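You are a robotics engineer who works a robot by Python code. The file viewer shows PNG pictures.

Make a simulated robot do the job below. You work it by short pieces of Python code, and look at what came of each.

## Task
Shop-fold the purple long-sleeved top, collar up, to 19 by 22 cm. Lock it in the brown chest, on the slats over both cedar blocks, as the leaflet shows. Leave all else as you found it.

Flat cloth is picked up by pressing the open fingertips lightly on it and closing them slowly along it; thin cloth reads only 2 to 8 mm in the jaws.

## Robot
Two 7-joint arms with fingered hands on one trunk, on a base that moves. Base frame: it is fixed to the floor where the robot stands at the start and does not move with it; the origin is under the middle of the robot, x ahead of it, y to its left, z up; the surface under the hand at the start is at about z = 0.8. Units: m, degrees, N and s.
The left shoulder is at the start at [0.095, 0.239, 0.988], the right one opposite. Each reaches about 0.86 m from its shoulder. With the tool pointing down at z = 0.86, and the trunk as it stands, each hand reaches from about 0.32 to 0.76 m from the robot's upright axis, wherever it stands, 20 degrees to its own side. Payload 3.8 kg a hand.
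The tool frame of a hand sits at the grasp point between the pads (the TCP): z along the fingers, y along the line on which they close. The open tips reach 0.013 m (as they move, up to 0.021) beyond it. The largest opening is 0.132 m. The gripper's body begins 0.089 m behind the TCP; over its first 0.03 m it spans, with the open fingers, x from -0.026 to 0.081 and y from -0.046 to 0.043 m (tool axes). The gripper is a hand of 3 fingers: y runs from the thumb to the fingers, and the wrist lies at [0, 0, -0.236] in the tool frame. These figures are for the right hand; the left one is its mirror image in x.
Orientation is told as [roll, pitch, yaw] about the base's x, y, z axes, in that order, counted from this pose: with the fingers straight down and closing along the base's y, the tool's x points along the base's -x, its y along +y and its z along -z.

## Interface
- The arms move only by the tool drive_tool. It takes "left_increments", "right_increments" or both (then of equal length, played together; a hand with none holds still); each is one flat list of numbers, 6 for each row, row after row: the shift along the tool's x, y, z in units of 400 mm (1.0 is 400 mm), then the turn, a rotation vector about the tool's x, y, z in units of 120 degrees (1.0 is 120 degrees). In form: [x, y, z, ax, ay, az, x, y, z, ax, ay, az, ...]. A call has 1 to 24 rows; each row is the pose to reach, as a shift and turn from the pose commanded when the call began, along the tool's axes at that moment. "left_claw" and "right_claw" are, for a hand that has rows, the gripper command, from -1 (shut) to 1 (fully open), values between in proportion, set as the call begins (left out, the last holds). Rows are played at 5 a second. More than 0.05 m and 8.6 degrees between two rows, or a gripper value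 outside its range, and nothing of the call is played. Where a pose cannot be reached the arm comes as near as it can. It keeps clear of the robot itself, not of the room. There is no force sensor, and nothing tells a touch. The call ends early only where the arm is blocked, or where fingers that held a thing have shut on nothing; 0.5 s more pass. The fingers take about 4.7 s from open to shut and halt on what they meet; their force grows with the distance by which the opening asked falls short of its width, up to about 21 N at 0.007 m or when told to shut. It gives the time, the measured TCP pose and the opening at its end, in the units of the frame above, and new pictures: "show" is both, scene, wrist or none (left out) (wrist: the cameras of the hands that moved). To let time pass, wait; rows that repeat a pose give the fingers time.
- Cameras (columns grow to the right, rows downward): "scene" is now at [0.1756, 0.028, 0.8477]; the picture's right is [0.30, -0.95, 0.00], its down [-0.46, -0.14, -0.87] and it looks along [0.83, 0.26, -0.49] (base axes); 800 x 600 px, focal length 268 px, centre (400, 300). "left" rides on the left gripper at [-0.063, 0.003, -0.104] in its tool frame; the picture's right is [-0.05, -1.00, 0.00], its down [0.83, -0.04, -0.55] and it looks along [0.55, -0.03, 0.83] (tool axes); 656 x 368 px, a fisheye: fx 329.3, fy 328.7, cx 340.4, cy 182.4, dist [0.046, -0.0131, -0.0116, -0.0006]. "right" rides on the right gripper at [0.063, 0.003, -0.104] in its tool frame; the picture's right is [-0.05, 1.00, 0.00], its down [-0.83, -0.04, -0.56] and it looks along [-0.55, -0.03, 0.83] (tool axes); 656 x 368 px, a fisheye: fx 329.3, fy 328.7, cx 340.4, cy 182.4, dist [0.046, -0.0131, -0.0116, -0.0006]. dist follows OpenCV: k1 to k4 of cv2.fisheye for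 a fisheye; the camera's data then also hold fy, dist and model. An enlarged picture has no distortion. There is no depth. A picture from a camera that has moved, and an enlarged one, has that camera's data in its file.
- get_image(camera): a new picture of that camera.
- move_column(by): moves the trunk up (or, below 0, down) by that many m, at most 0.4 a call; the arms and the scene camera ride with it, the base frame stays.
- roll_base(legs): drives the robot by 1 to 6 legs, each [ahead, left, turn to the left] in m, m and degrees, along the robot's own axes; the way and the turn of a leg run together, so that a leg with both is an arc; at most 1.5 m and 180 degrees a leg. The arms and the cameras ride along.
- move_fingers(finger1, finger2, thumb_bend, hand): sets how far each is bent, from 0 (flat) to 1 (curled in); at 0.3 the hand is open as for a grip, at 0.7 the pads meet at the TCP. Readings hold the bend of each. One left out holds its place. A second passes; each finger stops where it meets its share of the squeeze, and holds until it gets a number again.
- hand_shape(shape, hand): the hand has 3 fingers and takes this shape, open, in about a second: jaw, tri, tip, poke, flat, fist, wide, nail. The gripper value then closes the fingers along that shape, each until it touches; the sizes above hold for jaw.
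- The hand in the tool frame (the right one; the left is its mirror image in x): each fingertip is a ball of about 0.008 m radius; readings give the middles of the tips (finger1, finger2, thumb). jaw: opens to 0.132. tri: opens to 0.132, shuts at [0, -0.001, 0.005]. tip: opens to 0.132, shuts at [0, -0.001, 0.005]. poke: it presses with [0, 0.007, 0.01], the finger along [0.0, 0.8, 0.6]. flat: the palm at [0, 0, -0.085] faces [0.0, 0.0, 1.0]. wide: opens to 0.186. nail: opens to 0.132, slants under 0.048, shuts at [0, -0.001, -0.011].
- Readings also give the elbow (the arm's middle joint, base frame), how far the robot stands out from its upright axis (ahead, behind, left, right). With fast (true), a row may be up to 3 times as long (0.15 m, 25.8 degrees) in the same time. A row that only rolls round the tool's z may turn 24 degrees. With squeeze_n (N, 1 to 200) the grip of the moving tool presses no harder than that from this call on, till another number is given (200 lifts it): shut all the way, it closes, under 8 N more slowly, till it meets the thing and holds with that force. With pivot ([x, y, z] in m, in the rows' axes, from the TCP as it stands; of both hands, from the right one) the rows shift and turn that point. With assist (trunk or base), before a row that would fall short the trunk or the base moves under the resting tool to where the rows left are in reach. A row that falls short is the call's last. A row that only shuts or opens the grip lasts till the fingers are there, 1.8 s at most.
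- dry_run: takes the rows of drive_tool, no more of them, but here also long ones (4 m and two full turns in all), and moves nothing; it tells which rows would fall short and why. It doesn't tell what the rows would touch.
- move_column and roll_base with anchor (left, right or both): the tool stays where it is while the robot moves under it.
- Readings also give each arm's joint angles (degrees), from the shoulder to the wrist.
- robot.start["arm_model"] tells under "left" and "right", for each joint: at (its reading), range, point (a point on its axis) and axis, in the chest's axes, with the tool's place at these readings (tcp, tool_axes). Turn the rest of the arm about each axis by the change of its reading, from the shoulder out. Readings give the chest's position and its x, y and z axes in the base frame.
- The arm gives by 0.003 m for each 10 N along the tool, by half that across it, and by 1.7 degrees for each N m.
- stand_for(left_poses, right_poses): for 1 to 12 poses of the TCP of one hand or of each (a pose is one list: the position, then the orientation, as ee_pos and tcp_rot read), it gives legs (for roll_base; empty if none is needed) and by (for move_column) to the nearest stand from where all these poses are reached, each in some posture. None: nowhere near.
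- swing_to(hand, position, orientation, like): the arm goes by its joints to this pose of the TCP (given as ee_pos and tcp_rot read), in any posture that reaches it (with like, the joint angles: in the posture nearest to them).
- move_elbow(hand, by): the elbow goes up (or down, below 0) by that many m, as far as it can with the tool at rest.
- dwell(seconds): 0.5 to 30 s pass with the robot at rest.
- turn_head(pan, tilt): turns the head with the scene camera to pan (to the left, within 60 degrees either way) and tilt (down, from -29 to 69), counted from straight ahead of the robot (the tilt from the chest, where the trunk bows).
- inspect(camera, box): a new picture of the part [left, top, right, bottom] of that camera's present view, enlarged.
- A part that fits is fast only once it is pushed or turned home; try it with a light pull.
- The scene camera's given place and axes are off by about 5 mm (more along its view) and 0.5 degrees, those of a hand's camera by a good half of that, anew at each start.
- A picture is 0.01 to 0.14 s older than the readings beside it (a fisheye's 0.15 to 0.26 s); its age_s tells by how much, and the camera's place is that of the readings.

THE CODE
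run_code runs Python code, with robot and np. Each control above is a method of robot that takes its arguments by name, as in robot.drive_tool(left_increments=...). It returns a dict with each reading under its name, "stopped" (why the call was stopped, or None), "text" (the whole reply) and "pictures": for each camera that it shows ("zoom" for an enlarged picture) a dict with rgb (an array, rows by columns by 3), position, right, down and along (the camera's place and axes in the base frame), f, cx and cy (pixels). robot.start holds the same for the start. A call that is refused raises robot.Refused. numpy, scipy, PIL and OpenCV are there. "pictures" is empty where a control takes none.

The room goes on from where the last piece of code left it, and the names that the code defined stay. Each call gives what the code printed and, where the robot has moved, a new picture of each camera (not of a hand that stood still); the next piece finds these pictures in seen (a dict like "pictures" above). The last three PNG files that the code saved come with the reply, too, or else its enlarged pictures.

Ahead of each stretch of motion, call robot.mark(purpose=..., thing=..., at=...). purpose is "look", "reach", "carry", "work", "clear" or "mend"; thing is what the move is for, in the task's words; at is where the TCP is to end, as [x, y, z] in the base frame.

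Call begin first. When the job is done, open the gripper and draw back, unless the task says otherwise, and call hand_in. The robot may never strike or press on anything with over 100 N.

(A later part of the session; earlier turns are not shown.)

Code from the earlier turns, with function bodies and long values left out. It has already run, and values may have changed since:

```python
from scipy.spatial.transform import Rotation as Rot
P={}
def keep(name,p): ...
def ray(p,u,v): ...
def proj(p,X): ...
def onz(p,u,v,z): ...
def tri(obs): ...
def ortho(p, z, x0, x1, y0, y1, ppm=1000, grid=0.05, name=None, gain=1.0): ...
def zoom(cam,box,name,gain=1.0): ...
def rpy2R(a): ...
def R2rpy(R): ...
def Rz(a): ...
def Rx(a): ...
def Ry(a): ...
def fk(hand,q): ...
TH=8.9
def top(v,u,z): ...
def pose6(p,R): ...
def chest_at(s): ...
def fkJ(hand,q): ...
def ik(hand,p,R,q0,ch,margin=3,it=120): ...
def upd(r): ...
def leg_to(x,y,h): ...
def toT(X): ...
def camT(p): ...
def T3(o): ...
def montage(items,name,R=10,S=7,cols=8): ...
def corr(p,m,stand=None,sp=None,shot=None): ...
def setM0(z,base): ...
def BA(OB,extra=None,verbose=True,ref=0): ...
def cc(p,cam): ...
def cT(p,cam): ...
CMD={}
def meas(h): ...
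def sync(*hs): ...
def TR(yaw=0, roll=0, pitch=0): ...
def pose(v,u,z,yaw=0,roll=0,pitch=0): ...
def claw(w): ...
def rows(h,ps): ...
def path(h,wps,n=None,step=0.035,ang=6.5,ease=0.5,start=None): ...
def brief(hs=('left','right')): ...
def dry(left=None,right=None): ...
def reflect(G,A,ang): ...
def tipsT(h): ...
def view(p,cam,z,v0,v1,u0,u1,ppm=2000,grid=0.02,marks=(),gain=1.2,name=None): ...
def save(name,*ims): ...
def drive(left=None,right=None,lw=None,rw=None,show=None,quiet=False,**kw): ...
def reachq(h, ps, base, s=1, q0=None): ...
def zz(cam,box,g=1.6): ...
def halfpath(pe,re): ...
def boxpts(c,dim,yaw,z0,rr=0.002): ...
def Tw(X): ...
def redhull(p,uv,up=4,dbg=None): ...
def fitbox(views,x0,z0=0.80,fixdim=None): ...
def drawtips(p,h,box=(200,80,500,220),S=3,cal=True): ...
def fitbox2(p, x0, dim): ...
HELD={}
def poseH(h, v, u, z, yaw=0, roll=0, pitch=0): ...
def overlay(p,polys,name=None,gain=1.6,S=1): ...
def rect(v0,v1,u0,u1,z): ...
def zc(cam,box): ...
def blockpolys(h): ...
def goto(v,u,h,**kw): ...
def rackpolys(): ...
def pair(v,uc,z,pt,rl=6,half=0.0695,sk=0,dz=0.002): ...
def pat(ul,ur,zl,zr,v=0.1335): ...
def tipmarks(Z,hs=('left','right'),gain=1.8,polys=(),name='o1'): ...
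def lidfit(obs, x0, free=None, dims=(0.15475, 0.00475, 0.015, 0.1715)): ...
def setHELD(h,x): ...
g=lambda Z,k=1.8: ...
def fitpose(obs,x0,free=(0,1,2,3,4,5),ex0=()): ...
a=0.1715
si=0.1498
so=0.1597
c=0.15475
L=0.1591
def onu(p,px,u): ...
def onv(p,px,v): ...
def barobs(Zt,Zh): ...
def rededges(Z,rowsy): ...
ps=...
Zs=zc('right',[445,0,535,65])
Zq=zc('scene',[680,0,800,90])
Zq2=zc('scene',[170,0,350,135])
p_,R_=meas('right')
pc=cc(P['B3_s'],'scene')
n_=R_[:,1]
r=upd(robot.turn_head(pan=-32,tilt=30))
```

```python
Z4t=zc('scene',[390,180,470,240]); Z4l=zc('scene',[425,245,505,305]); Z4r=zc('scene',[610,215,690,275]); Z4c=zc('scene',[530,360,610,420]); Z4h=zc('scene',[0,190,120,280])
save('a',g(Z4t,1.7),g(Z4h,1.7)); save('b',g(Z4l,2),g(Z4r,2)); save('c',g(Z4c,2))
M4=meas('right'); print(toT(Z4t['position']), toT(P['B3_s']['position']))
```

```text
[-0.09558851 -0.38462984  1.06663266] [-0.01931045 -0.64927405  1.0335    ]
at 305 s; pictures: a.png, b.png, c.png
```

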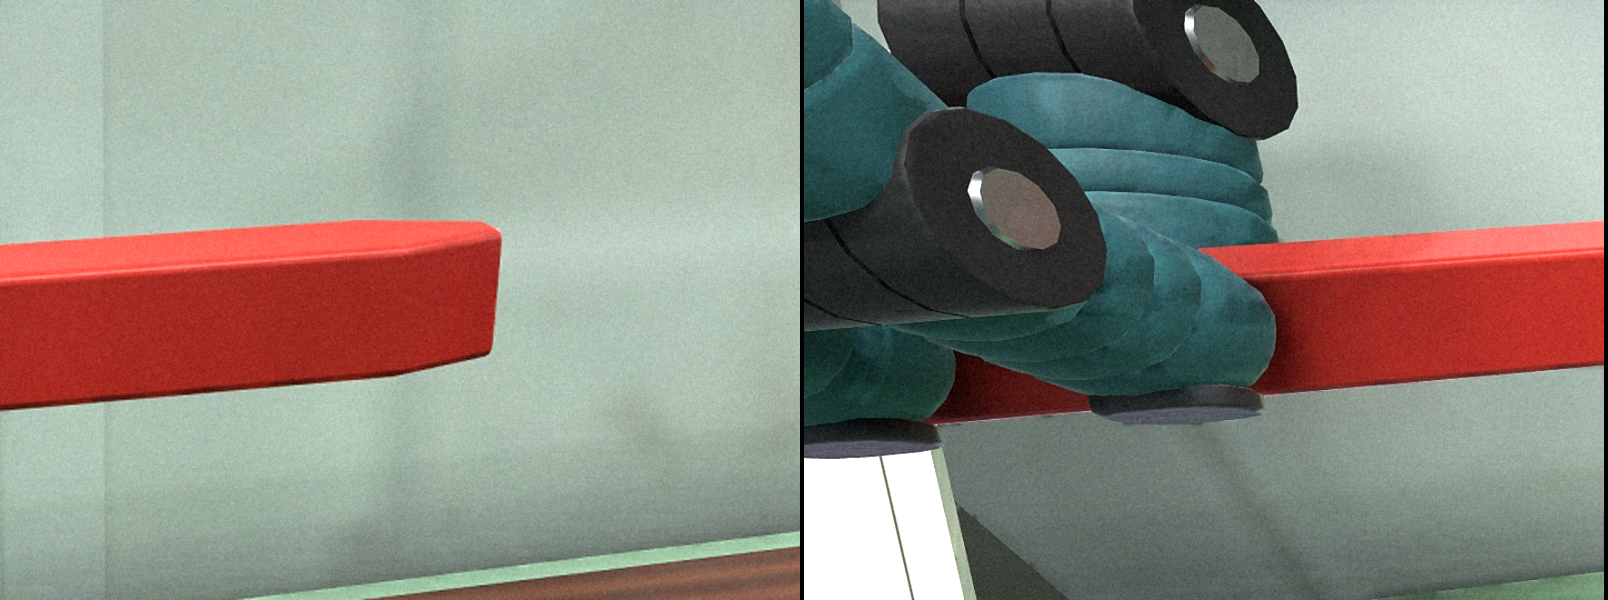

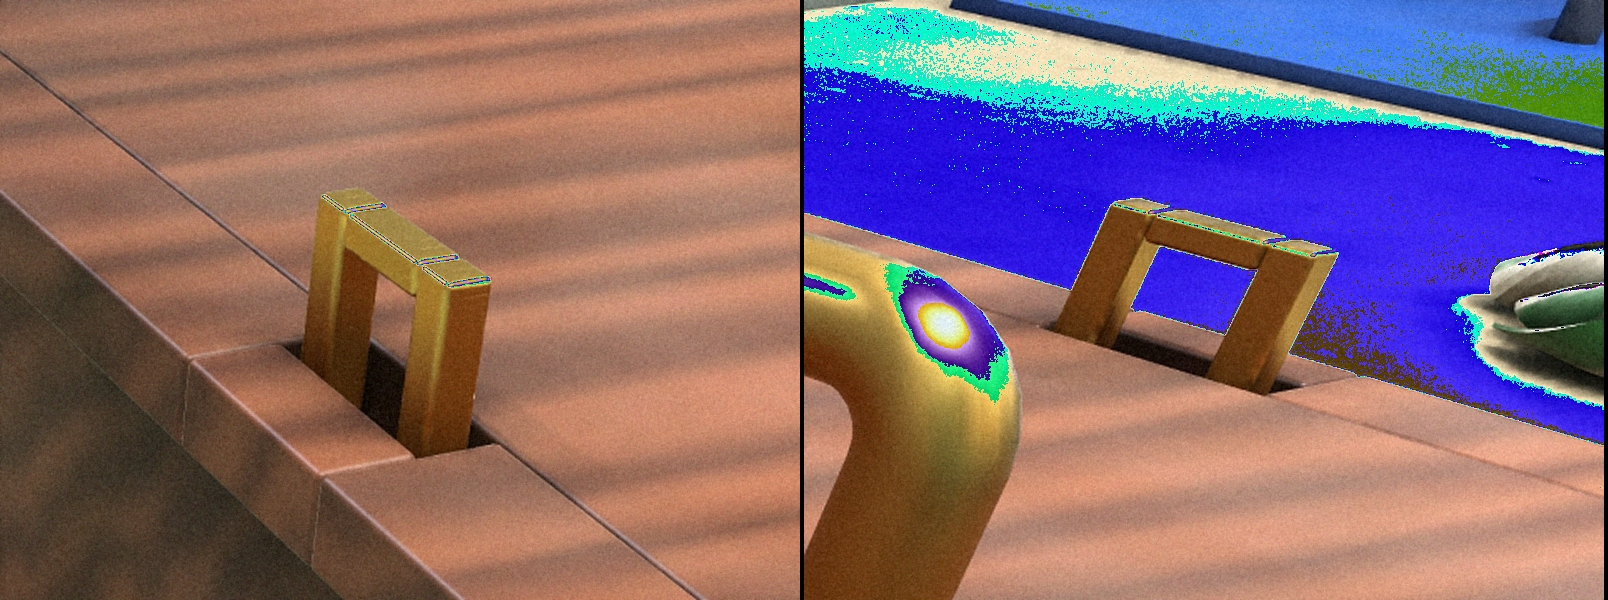

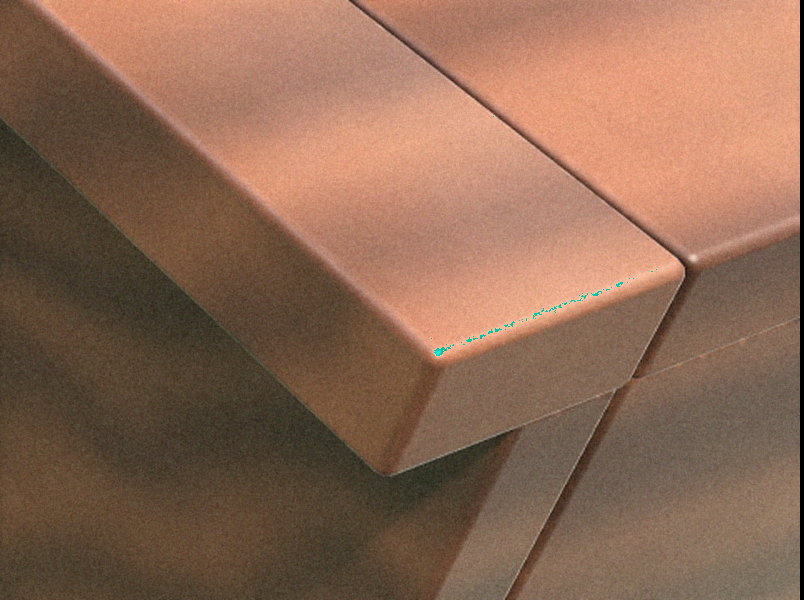

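```python
g=lambda Z,k=1.8: np.clip(Z['rgb'].astype(float)*k,0,255).astype('uint8')
hs=0.0128; ht=0.003; hz=0.0195
ob=[(Z4l,lambda e:(.015+e[0],a+e[1],0),(187,358)),(Z4l,lambda e:(-.015+e[0],a+e[1],0),(322,476)),(Z4l,lambda e:(.015+e[0],so+e[1],0),(283,343)),(Z4l,lambda e:(-.015+e[0],so+e[1],0),(415,458)),(Z4l,lambda e:(-.015+e[0],si+e[1],0),(500,444)),
(Z4c,lambda e:(-L+e[2],a+e[1],0),(437,358)),(Z4c,lambda e:(-L+e[2],si+e[1],0),(688,265)),
(Z4l,(hs,c+ht,hz),(321,195)),(Z4l,(hs,c-ht,hz),(362,188)),(Z4l,(-hs,c+ht,hz),(446,287)),(Z4l,(-hs,c-ht,hz),(493,279)),
(Z4r,(hs,-c+ht,hz),(306,204)),(Z4r,(-hs,-c+ht,hz),(509,257)),(Z4r,(-hs,-c-ht,hz),(534,252))]
ob=[(Z,(lambda e,X=X: X(np.array([0.0018,0.0008,0.0018]))) if callable(X) else X,px) for Z,X,px in ob]
x4,_,f=fitpose(ob,[.134,-.6997,.9258,0,0,0],free=(0,1,2,3)); print(x4.round(4),f.round(1))
x4,_,f=fitpose(ob,[.134,-.6997,.9258,0,0,0]); print(x4.round(4),f.round(1))
# tip along its ray for several v
for v in (0.130,0.134,0.138,0.142,0.146):
    tb=onv(Z4t,(490,354),v-0.002); tt=onv(Z4t,(502,232),v-0.002)
    e0=onv(Z4t,(0,409),v-0.006); f0=onv(Z4t,(0,243),v+0.006); sh=onv(Z4t,(398,375),v-0.006); sh2=onv(Z4t,(360,220),v+0.006)
    print(v,'tip',tb.round(4),tt.round(4),'h',(f0[2]-e0[2]).round(4),'shoulders',sh.round(4),sh2.round(4))
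for v in (0.134,0.138,0.142):
    print(v,onv(Z4h,(800,365),v-0.006).round(4),onv(Z4h,(800,222),v+0.006).round(4),onv(Z4h,(470,320),v-0.006).round(4))
# bar in the hand, from the wrist camera
Zg=zc('right',[260,0,460,150]); Zh2=zc('right',[290,220,440,368])
zt=M4[0][2]-0.0058
ed=rededges(Zg,[20,200,400]); 
for y,xa,xb_ in ed:
    A_=toT(onz(Zg,xa,y,zt-0.001));B_=toT(onz(Zg,xb_,y,zt-0.001)); print(((A_+B_)/2).round(4),np.linalg.norm(A_-B_).round(5))
for y,xa,xb_ in rededges(Zh2,[20,150]):
    A_=toT(onz(Zh2,xa,y,zt+0.001));B_=toT(onz(Zh2,xb_,y,zt+0.001)); print(((A_+B_)/2).round(4),np.linalg.norm(A_-B_).round(5))
print('root',toT(onz(Zh2,288,258,zt+0.0012)).round(4),'tcp',toT(M4[0]).round(4))
```

```text
[ 0.1342 -0.6991  0.9261  0.4119  0.      0.    ] [ -4.9   3.2  -5.7   2.7 -11.6   1.9  -3.7   1.6 -10.7   0.    2.5  -2.
  -4.9  -3.7   5.9   5.5  11.    4.9   8.1   3.9   9.8   3.1   5.1  -6.3
  -0.8  -7.8   1.9  -7.8]
[ 0.1339 -0.6988  0.9259  0.4059 -0.0836  0.2391] [ -5.6   0.3  -6.3   0.2 -12.2  -0.6  -4.1  -0.5 -11.1  -1.8   3.9  -0.7
  -3.5  -1.6   6.1   2.8  11.2   2.4   8.5   1.5  10.2   1.    3.9  -0.
  -2.3  -1.    0.3  -0.9]
0.13 tip [ 0.128  -0.5039  1.0076] [ 0.128  -0.5043  1.0183] h 0.0111 shoulders [ 0.124  -0.4927  1.0076] [ 0.136  -0.494   1.0187]
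0.134 tip [ 0.132  -0.506   1.0066] [ 0.132  -0.5064  1.0175] h 0.0113 shoulders [ 0.128  -0.4946  1.0066] [ 0.14   -0.4959  1.0179]
0.138 tip [ 0.136  -0.5081  1.0055] [ 0.136  -0.5085  1.0166] h 0.0116 shoulders [ 0.132  -0.4966  1.0055] [ 0.144  -0.4977  1.017 ]
0.142 tip [ 0.14   -0.5103  1.0045] [ 0.14   -0.5107  1.0157] h 0.0118 shoulders [ 0.136  -0.4986  1.0044] [ 0.148  -0.4996  1.0162]
0.146 tip [ 0.144  -0.5124  1.0034] [ 0.144  -0.5128  1.0149] h 0.0121 shoulders [ 0.14   -0.5005  1.0033] [ 0.152  -0.5015  1.0154]
0.134 [ 0.128  -0.2694  1.0088] [ 0.14   -0.2693  1.0199] [ 0.128  -0.2477  1.0158]
0.138 [ 0.132  -0.2673  1.0077] [ 0.144  -0.2674  1.0191] [ 0.132  -0.2452  1.0149]
0.142 [ 0.136  -0.2652  1.0067] [ 0.148  -0.2654  1.0183] [ 0.136  -0.2428  1.014 ]
[ 0.1399 -0.2911  1.0153] 0.01232
[ 0.14   -0.2758  1.0153] 0.01234
[ 0.1402 -0.2551  1.0153] 0.01226
[ 0.1407 -0.1957  1.0173] 0.01215
[ 0.1409 -0.1747  1.0173] 0.01219
root [ 0.1413 -0.1546  1.0175] tcp [ 0.1399 -0.2301  1.0221]
at 305 s; pictures: 447_zoom.png, 449_zoom.png
```

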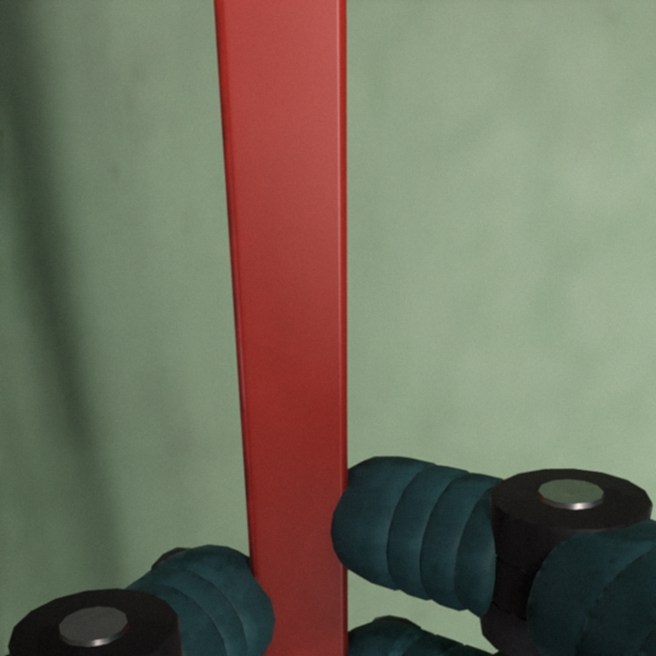

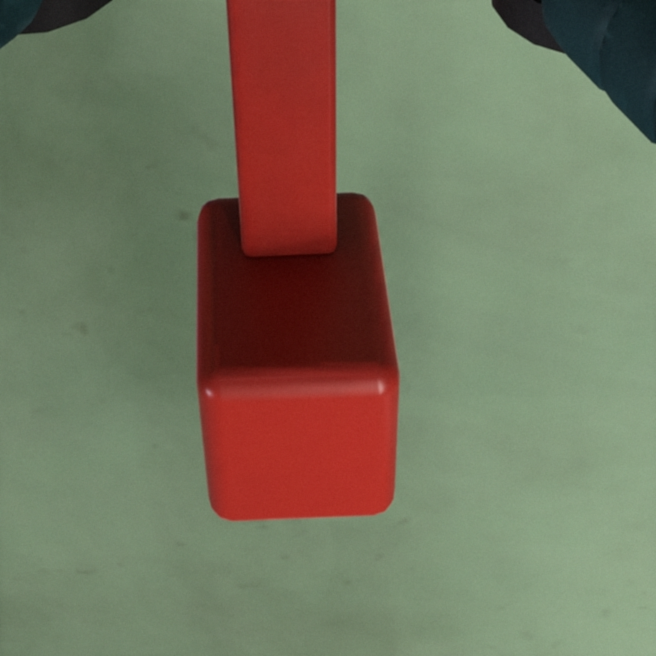

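```python
sl=np.array([toT(onz(Z4l,*px,0.9452)) for px in [(320,194),(362,187),(446,288),(494,279)]]); print(sl.round(4),sl.mean(0).round(4))
sr=np.array([toT(onz(Z4r,*px,0.9452)) for px in [(306,204),(335,198),(509,257),(534,252)]]); print(sr.round(4),sr.mean(0).round(4))
print([toT(onz(Z4l,*px,0.9258)).round(4) for px in [(187,358),(322,476),(283,343),(415,458),(500,444)]])
setHELD('right',np.array([0.141,-0.5098,1.0047,-0.5,0,0.4]))
tgt=poseH('right',0.1342,-0.5325,0.9300,0,0.4,0)
print(toT(tgt[0]), np.degrees(Rot.from_matrix(CMD['right'][1].T@tgt[1]).as_rotvec()))
ps=path('right',[poseH('right',0.1355,-0.519,0.955,-0.1,0.4,0),tgt],n=10,ease=1.0)
print(np.round([toT(p[0]+p[1]@HELD['right'][0]) for p in ps],4))
```

```text
[[ 0.1486 -0.5421  0.9452]
 [ 0.1487 -0.5476  0.9452]
 [ 0.1219 -0.5416  0.9452]
 [ 0.1221 -0.5476  0.9452]] [ 0.1353 -0.5447  0.9452]
[[ 0.1472 -0.8486  0.9452]
 [ 0.1476 -0.8556  0.9452]
 [ 0.121  -0.849   0.9452]
 [ 0.1212 -0.8546  0.9452]] [ 0.1342 -0.8519  0.9452]
[array([ 0.1508, -0.528 ,  0.9258]), array([ 0.1205, -0.5281,  0.9258]), array([ 0.1504, -0.5404,  0.9258]), array([ 0.1205, -0.5397,  0.9258]), array([ 0.12  , -0.5501,  0.9258])]
[ 0.13062277 -0.25277307  0.9474    ] [ 0.         -0.00087266 -0.49999924]
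[[ 0.1403 -0.509   1.0004]
 [ 0.1394 -0.5095  0.9946]
 [ 0.1383 -0.5106  0.9867]
 [ 0.137  -0.5127  0.9767]
 [ 0.1359 -0.5157  0.9656]
 [ 0.1355 -0.5191  0.9547]
 [ 0.1351 -0.5231  0.9455]
 [ 0.1347 -0.527   0.9385]
 [ 0.1344 -0.5301  0.9336]
 [ 0.1342 -0.5325  0.93  ]]
at 305 s; pictures: none, as the robot has not moved
```

```python
tgt=poseH('right',0.135,-0.5325,0.9300,-0.1,0.4,0)
ps=path('right',[poseH('right',0.136,-0.519,0.955,-0.15,0.4,0),tgt],n=10,ease=1.0)
robot.mark(purpose='carry',thing='red locking bar',at=tgt[0].tolist())
r=drive(right=ps,show='scene')
Z5=zc('scene',[410,245,500,312]); Z5h=zc('scene',[40,280,200,400]); M5=meas('right')
save('a',g(Z5,1.6),g(Z5h,1.6))
```

```text
t 307.0
right T [ 0.1325 -0.2534  0.948 ] rot [-0.2  0.  90.1] err [ 0.6 -0.5  0.6] w 0.0084 q [93.5, 26.7, -74.3, 86.2, 89.1, -88.2, -90.1]
    tips [[0.1217, -0.2657, 0.9427], [0.1215, -0.2409, 0.9427], [0.1443, -0.2533, 0.9445]] [0.68, 0.68, 0.68]
at 307 s; pictures: scene, right, a.png
```

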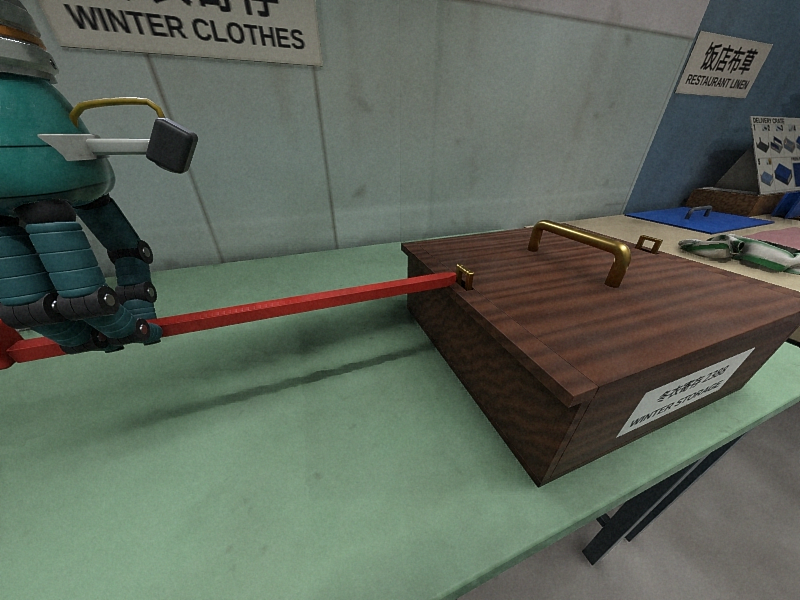

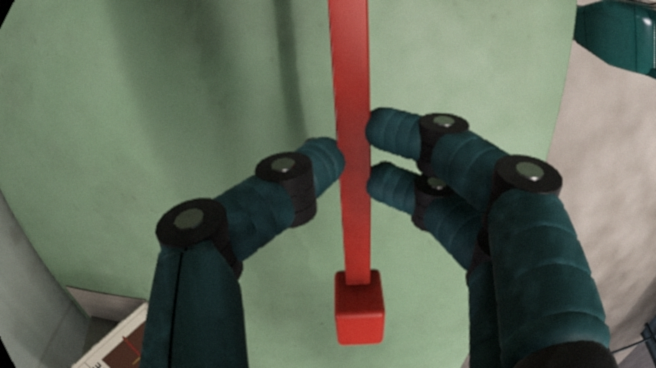

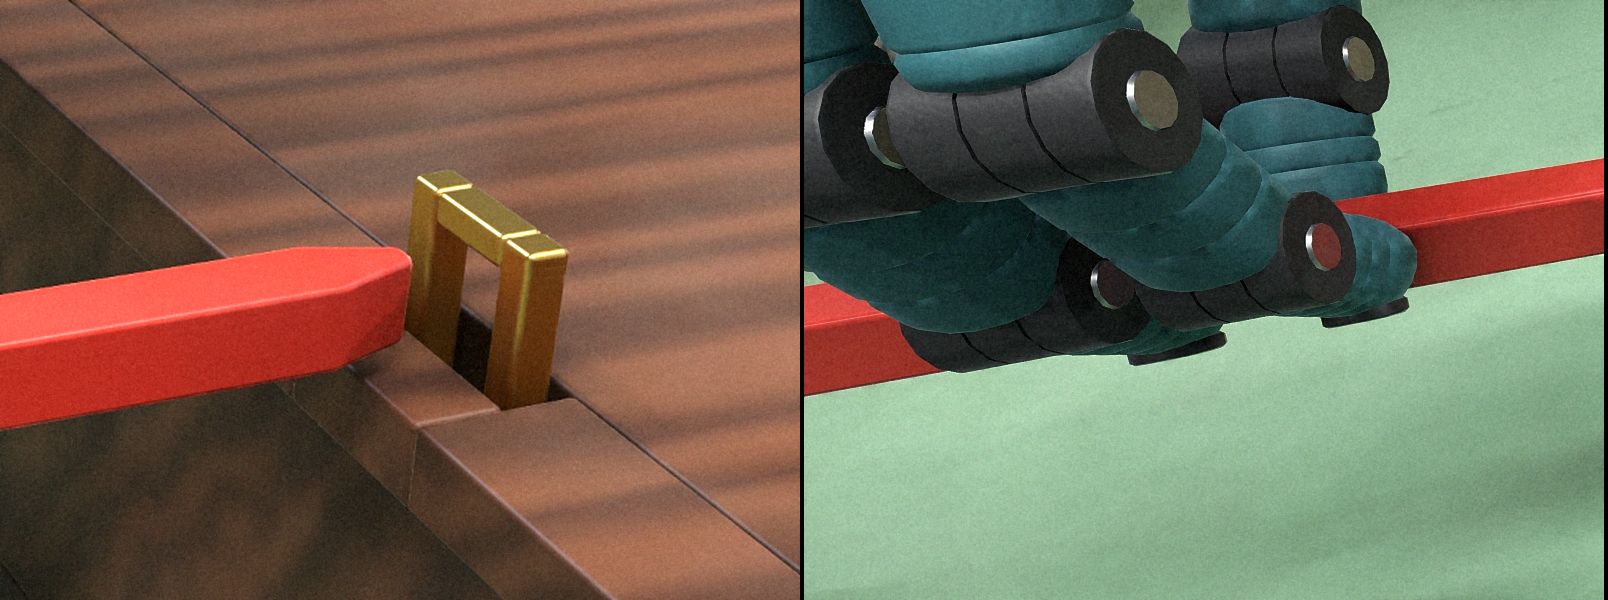

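```python
def inhand(obs):
    # obs: (Z,px,(p,R)) -> point in the tool frame
    A=np.zeros((3,3));b=np.zeros(3);L_=[]
    for Z,px,(p,R) in obs:
        d=R.T@np.ravel(ray(Z,*px)); o=R.T@(Z['position']-p); Q=np.eye(3)-np.outer(d,d); A+=Q;b+=Q@o;L_.append((o,d))
    X=np.linalg.solve(A,b); return X,[np.linalg.norm(np.cross(X-o,d)).round(4) for o,d in L_]
for a_,b_ in [((490,354),(401,339)),((398,375),(343,369)),((360,220),(295,246)),((502,232),(412,262))]:
    X,res=inhand([(Z4t,a_,M4),(Z5,b_,M5)]); print(toT(M5[0]+M5[1]@X).round(4),res)
for v in (0.130,0.133,0.136,0.139):
    print(v,'tipb',onv(Z5,(401,339),v-0.002).round(4),'sh',onv(Z5,(343,369),v-0.006).round(4),onv(Z5,(295,246),v+0.006).round(4),'h',(onv(Z5,(0,294),v+0.006)[2]-onv(Z5,(0,429),v-0.006)[2]).round(4), onv(Z5,(0,429),v-0.006).round(4),onv(Z5h,(800,253),v-0.006).round(4),onv(Z5h,(800,158),v+0.006).round(4))
print('pred tip',toT(M5[0]+M5[1]@HELD['right'][0]).round(4))
Z5b=zc('scene',[435,262,480,296]); save('a',g(Z5b,2.2))
```

```text
[ 0.1333 -0.5327  0.9307] [np.float64(0.0002), np.float64(0.0002)]
[ 0.1281 -0.5211  0.931 ] [np.float64(0.0003), np.float64(0.0003)]
[ 0.1405 -0.5212  0.9424] [np.float64(0.0007), np.float64(0.0007)]
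[ 0.1315 -0.532   0.9422] [np.float64(0.0003), np.float64(0.0003)]
0.13 tipb [ 0.128  -0.529   0.9338] sh [ 0.124  -0.5189  0.9335] [ 0.136  -0.5179  0.9446] h 0.0108 [ 0.124  -0.4747  0.934 ] [ 0.124  -0.2913  0.9352] [ 0.136  -0.2922  0.9461]
0.133 tipb [ 0.131 -0.531  0.932] sh [ 0.127  -0.5207  0.9317] [ 0.139  -0.5196  0.943 ] h 0.011 [ 0.127  -0.476   0.9322] [ 0.127  -0.29    0.9334] [ 0.139  -0.291   0.9445]
0.136 tipb [ 0.134  -0.5329  0.9303] sh [ 0.13   -0.5225  0.9299] [ 0.142  -0.5213  0.9415] h 0.0113 [ 0.13   -0.4772  0.9304] [ 0.13   -0.2888  0.9316] [ 0.142  -0.2898  0.9429]
0.139 tipb [ 0.137  -0.5349  0.9285] sh [ 0.133  -0.5244  0.9281] [ 0.145  -0.523   0.9399] h 0.0115 [ 0.133  -0.4784  0.9286] [ 0.133  -0.2875  0.9298] [ 0.145  -0.2886  0.9414]
pred tip [ 0.1356 -0.5331  0.9306]
at 307 s; pictures: a.png
```

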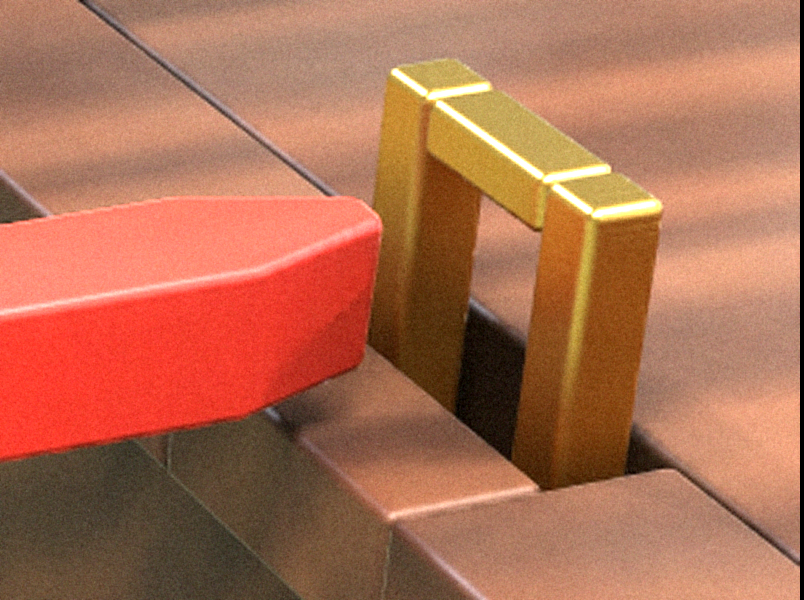

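```python
setHELD('right',np.array([0.1347,-0.5327,0.9308,-0.1,0,0.4]))
ps=path('right',[poseH('right',0.135,-0.535,0.9272,-0.1,0.25,0),poseH('right',0.135,-0.541,0.9266,-0.1,0.2,0),poseH('right',0.135,-0.556,0.9266,-0.1,0.2,0)],n=8,ease=0.3)
print(np.round([toT(p[0]+p[1]@HELD['right'][0]) for p in ps],4))
robot.mark(purpose='work',thing='red locking bar',at=poseH('right',0.135,-0.786,0.9266,-0.1,0.2,0)[0].tolist())
r=drive(right=ps,show='scene')
Z6=zc('scene',[435,250,500,299]); M6=meas('right'); save('a',g(Z6,2.0))
print('pred tip',toT(M6[0]+M6[1]@HELD['right'][0]).round(4))
```

```text
[[ 0.1347 -0.5336  0.9279]
 [ 0.1351 -0.5359  0.927 ]
 [ 0.135  -0.5393  0.9266]
 [ 0.135  -0.5431  0.9266]
 [ 0.135  -0.5467  0.9266]
 [ 0.135  -0.5501  0.9266]
 [ 0.135  -0.5532  0.9266]
 [ 0.135  -0.556   0.9266]]
t 309.6
right T [ 0.1339 -0.2776  0.9418] rot [-0.3  0.  90.1] err [ 1.3 -0.8 -1. ] w 0.0084 q [91.7, 30.6, -74.3, 90.7, 88.4, -87.8, -89.8]
    tips [[0.1232, -0.2886, 0.9379], [0.1229, -0.2651, 0.9364], [0.1458, -0.2775, 0.9384]] [0.68, 0.68, 0.68]
pred tip [ 0.1362 -0.5569  0.9246]
at 310 s; pictures: scene, right, a.png
```

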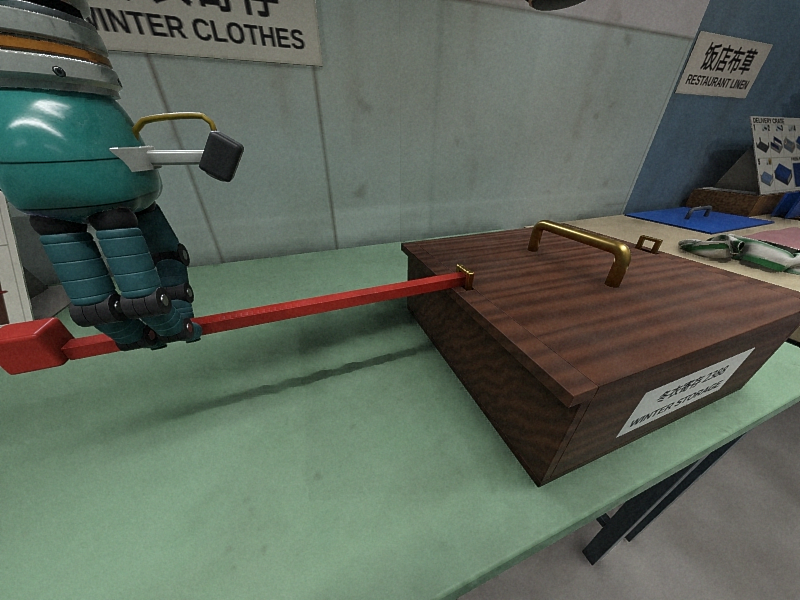

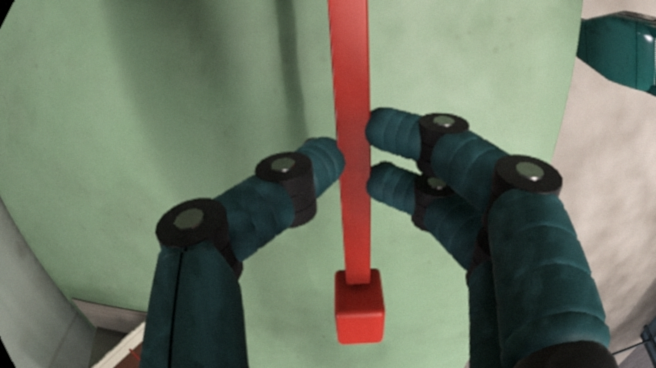

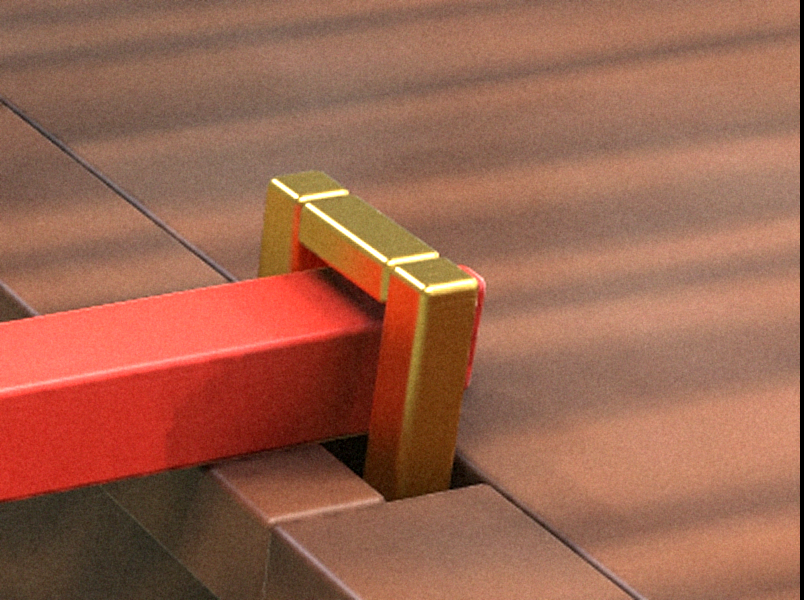

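```python
print('edge',toT(onz(Z6,205,466,0.926)).round(4),toT(onz(Z6,365,434,0.926)).round(4),'tip',toT(onz(Z6,468,387,0.926)).round(4))
print('far top',toT(onz(Z6,0,321,0.9378)).round(4),toT(onz(Z6,300,271,0.9378)).round(4))
print('staple',[toT(onz(Z6,*px,0.9452)).round(4) for px in [(270,179),(323,170),(424,294),(480,283),(301,203),(389,268)]])
Z6h=zc('scene',[0,290,240,400]); save('a',g(Z6h,1.6))
Z6m=zc('scene',[200,270,440,350]); save('b',g(Z6m,1.6))
```

```text
edge [ 0.1315 -0.5275  0.926 ] [ 0.1318 -0.5444  0.926 ] tip [ 0.1367 -0.5586  0.926 ]
far top [ 0.1434 -0.512   0.9378] [ 0.1432 -0.5428  0.9378]
staple [array([ 0.1481, -0.5417,  0.9452]), array([ 0.1482, -0.5474,  0.9452]), array([ 0.1216, -0.5413,  0.9452]), array([ 0.1218, -0.547 ,  0.9452]), array([ 0.1423, -0.5415,  0.9452]), array([ 0.1272, -0.5413,  0.9452])]
at 310 s; pictures: a.png, b.png
```

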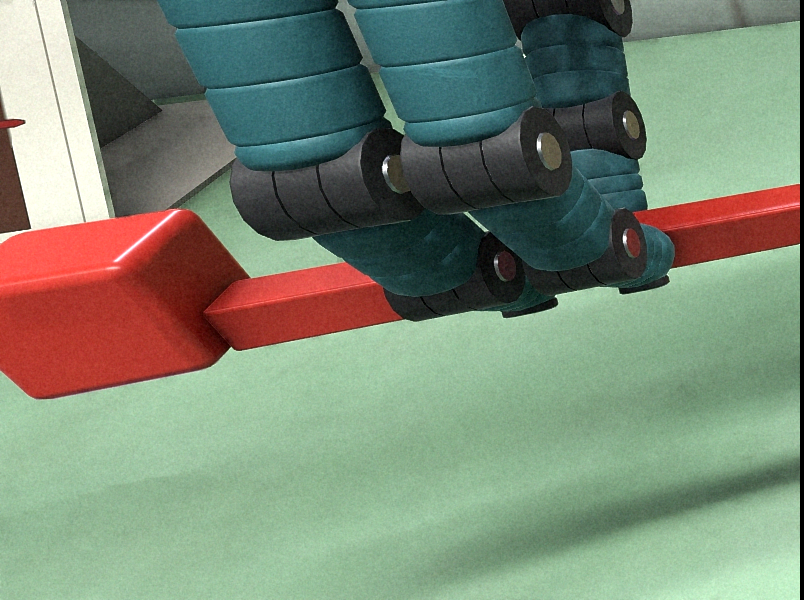

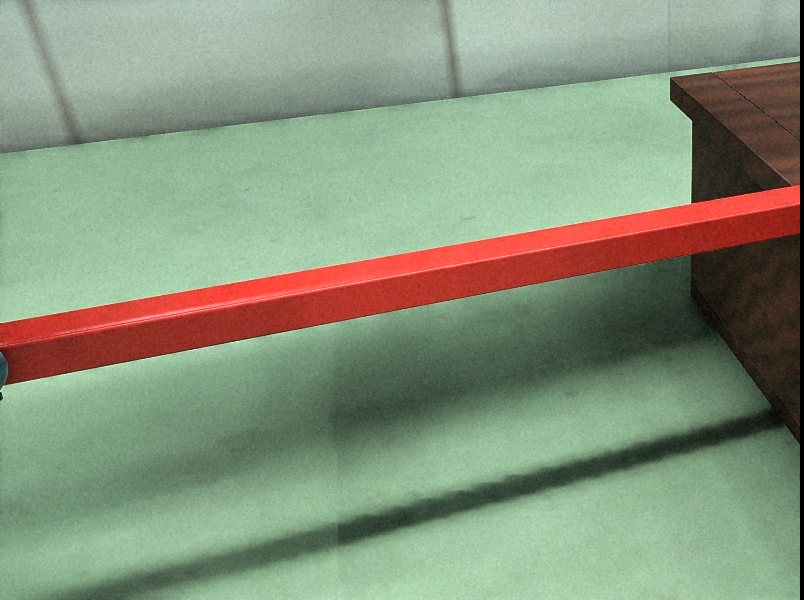

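```python
def barline(Z,cols,z0):
    im=Z['rgb'].astype(float); s=(im[...,0]-1.6*im[...,1])/(im[...,0]+10)
    out=[]
    for x in cols:
        l=s[:,max(0,x-2):x+3].mean(1); ix=np.where(l>0.3)[0]
        if len(ix)<10: continue
        runs=np.split(ix,np.where(np.diff(ix)>6)[0]+1); ix=max(runs,key=len)
        A_=toT(onz(Z,x+.5,ix[-1]+1,z0)); B_=toT(onz(Z,x+.5,ix[0],z0+0.012))
        out.append([A_[1],A_[0],B_[0],(A_[0]+B_[0])/2,B_[0]-A_[0]])
    return np.array(out)
print(barline(Z6h,[260,320,700,780],0.9265).round(4)); print(barline(Z6m,[30,200,400,600,680],0.9265).round(4))
print('root',toT(onz(Z6h,236,350,0.9265)).round(4),'head',toT(onz(Z6h,213,368,0.9265)).round(4),toT(onz(Z6h,36,399,0.9265)).round(4))
print(toT(M6[0]).round(4), toT(CMD['right'][0]).round(4))
```

```text
[[-0.2075  0.1302  0.1398  0.135   0.0096]
 [-0.2181  0.1305  0.1397  0.1351  0.0092]
 [-0.2943  0.1311  0.1401  0.1356  0.009 ]
 [-0.3125  0.1311  0.1403  0.1357  0.0092]]
[[-0.2936  0.1308  0.1403  0.1355  0.0095]
 [-0.3333  0.1313  0.1408  0.136   0.0095]
 [-0.3856  0.131   0.1406  0.1358  0.0097]
 [-0.445   0.1311  0.1411  0.1361  0.01  ]
 [-0.4711  0.1311  0.1407  0.1359  0.0096]]
root [ 0.1305 -0.2031  0.9265] head [ 0.1249 -0.202   0.9265] [ 0.126  -0.1727  0.9265]
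[ 0.1339 -0.2776  0.9418] [ 0.1328 -0.2766  0.9428]
at 310 s; pictures: none, as the robot has not moved
```

```python
pc_,Rc_=CMD['right']
def shifted(dv,du,dz,dyaw=0,base=None):
    p,R=base or CMD['right']
    return (p+Rz(TH)@np.array([dv,du,dz]), Rz(dyaw)@R)
ps=path('right',[shifted(-0.0006,-0.03,0.0005,-0.2),shifted(-0.0008,-0.175,0.0008,-0.3)],n=13,ease=1.0)
r=drive(right=ps,show='both')
Z7=zc('scene',[435,250,500,299]); Z7t=zc('scene',[540,220,670,300]); M7=meas('right'); save('a',g(Z7,2.0),g(Z7t,2.0))
print('pred tip',toT(M7[0]+M7[1]@HELD['right'][0]).round(4))
```

```text
t 312.7
right T [ 0.1324 -0.4519  0.9428] rot [-0.1  0.2 89.7] err [ 0.4 -0.2 -0.8] w 0.0084 q [83.9, 60.6, -73.3, 115.5, 89.9, -84.9, -95.2]
    tips [[0.1215, -0.4628, 0.939], [0.1214, -0.4393, 0.9374], [0.1442, -0.4518, 0.9393]] [0.68, 0.68, 0.68]
pred tip [ 0.1326 -0.7312  0.9266]
at 313 s; pictures: scene, right, a.png
```

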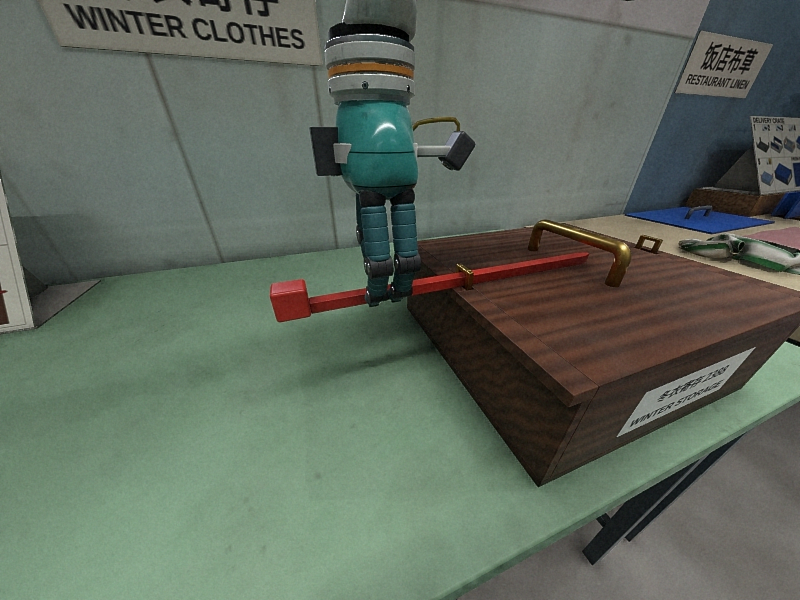

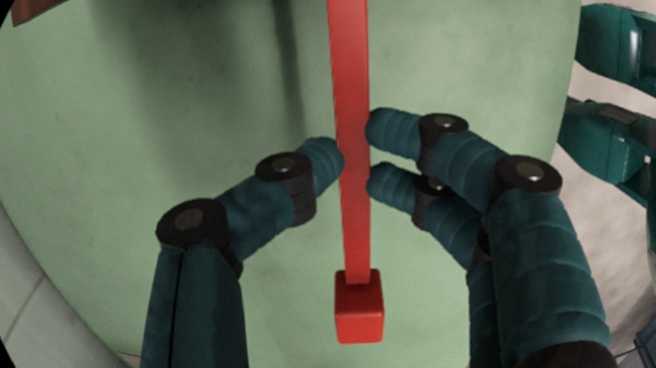

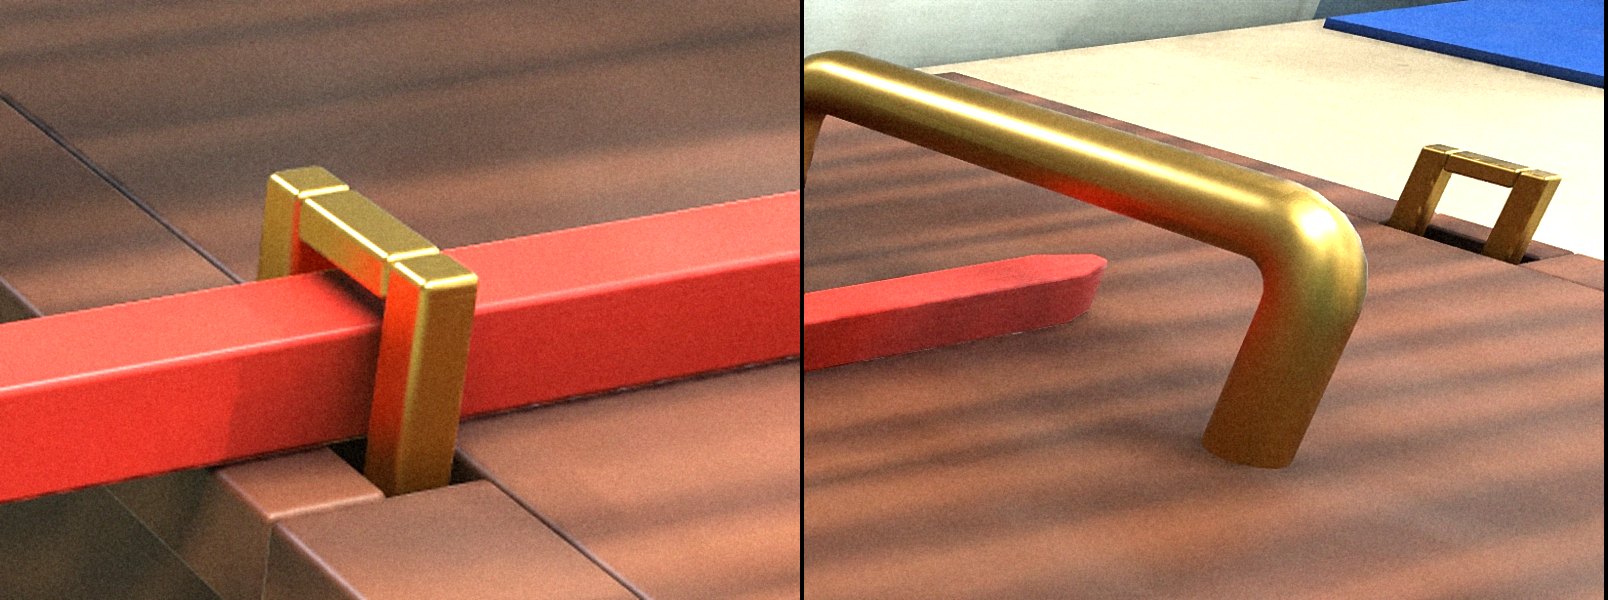

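```python
print(barline(Z7,[30,150,560,700,780],0.926).round(4)); print(barline(Z7t,[10,80,160,220],0.926).round(4))
print('tip',toT(onz(Z7t,287,312,0.926)).round(4),toT(onz(Z7t,304,262,0.9375)).round(4),'sh',toT(onz(Z7t,257,324,0.926)).round(4))
print('Rst',[toT(onz(Z7t,*px,0.9452)).round(4) for px in [(619,148),(636,144),(742,179),(757,176)]])
Z7h=zc('scene',[260,240,440,335]); save('a',g(Z7h,1.8))
print(barline(Z7h,[240,300,400,720,780],0.9265).round(4))
```

```text
[[-0.5095  0.1308  0.1415  0.1362  0.0106]
 [-0.5215  0.1307  0.1414  0.1361  0.0107]
 [-0.5646  0.1307  0.141   0.1358  0.0103]
 [-0.5802  0.1306  0.1408  0.1357  0.0102]
 [-0.5893  0.1306  0.1407  0.1356  0.0101]]
[[-0.6529  0.1298  0.1401  0.1349  0.0103]
 [-0.6719  0.1305  0.1401  0.1353  0.0096]
 [-0.6935  0.1304  0.1398  0.1351  0.0093]
 [-0.7101  0.1303  0.1396  0.135   0.0093]]
tip [ 0.1325 -0.7319  0.926 ] [ 0.1325 -0.7314  0.9375] sh [ 0.1299 -0.7201  0.926 ]
Rst [array([ 0.1467, -0.8478,  0.9452]), array([ 0.1474, -0.8548,  0.9452]), array([ 0.1215, -0.849 ,  0.9452]), array([ 0.1217, -0.8545,  0.9452])]
[[-0.3802  0.1319  0.141   0.1365  0.0091]
 [-0.3927  0.1314  0.1409  0.1362  0.0095]
 [-0.4143  0.1311  0.1409  0.136   0.0098]
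 [-0.4912  0.1301  0.1411  0.1356  0.011 ]
 [-0.507   0.13    0.1415  0.1357  0.0115]]
at 313 s; pictures: a.png
```

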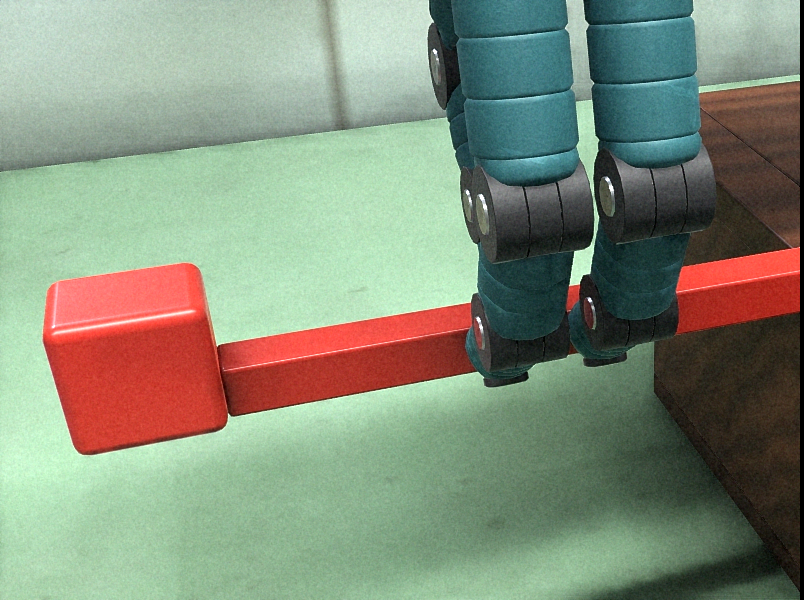

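```python
print('nail',onv(Z7h,(626,357),0.122).round(4))
ps=path('right',[shifted(-0.0004,-0.051,0.0,0.0)],n=5,ease=1.0)
r=drive(right=ps,show='both')
Z8t=zc('scene',[580,220,680,295]); Z8h=zc('scene',[330,240,490,330]); M8=meas('right'); save('a',g(Z8h,1.8),g(Z8t,1.8))
P['B8_r']=r['pictures']['right']
```

```text
nail [ 0.122  -0.4641  0.9284]
t 314.0
right T [ 0.1315 -0.5036  0.9427] rot [-0.2  0.3 89.7] err [ 0.1 -0.9 -0.9] w 0.0084 q [80.8, 69.5, -72.2, 119.7, 90.3, -83.6, -100.2]
    tips [[0.1207, -0.5145, 0.9389], [0.1206, -0.491, 0.9373], [0.1434, -0.5035, 0.9392]] [0.68, 0.68, 0.68]
at 314 s; pictures: scene, right, a.png
```

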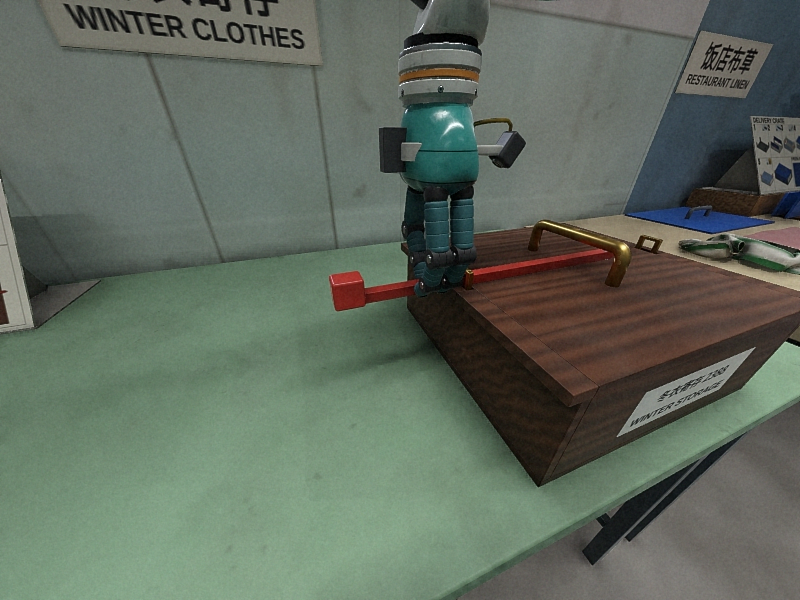

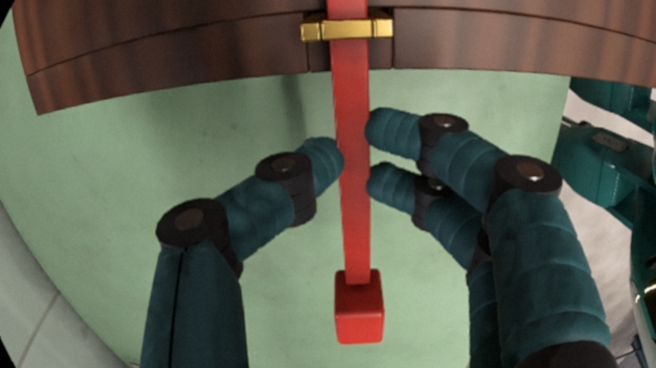

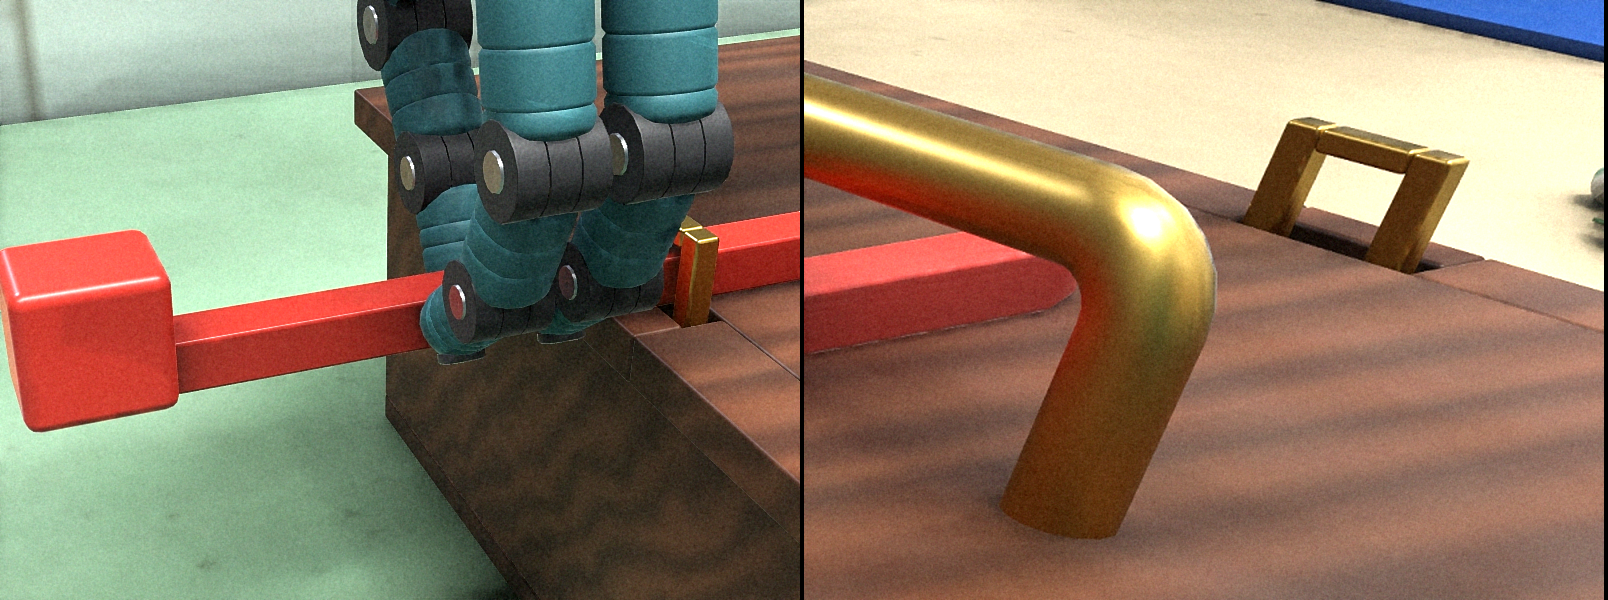

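```python
robot.mark(purpose='reach',thing='head of the red locking bar',at=shifted(0,0.085,0.005)[0].tolist())
b0=CMD['right']
ps=[b0]*3+path('right',[shifted(0,0.03,0.001),shifted(0,0.0845,0.004)],n=8,ease=1.0)
r=drive(right=ps,rw=0.044,show='both')
Z9=zc('right',[250,60,470,225]); Z9t=zc('scene',[580,220,680,295]); Z9h=zc('scene',[300,240,490,340]); save('a',g(Z9h,1.8),g(Z9t,1.8)); save('b',g(Z9,1.4))
```

```text
t 317.7
right T [ 0.1327 -0.4187  0.9468] rot [-0.1  0.2 89.6] err [ 1.2 -0.4 -0.8] w 0.044 q [85.9, 54.8, -73.4, 112.0, 90.1, -86.1, -92.8]
    tips [[0.1031, -0.4304, 0.9412], [0.104, -0.4065, 0.9415], [0.1632, -0.4191, 0.9433]] [0.57, 0.57, 0.57]
at 318 s; pictures: scene, right, a.png, b.png
```

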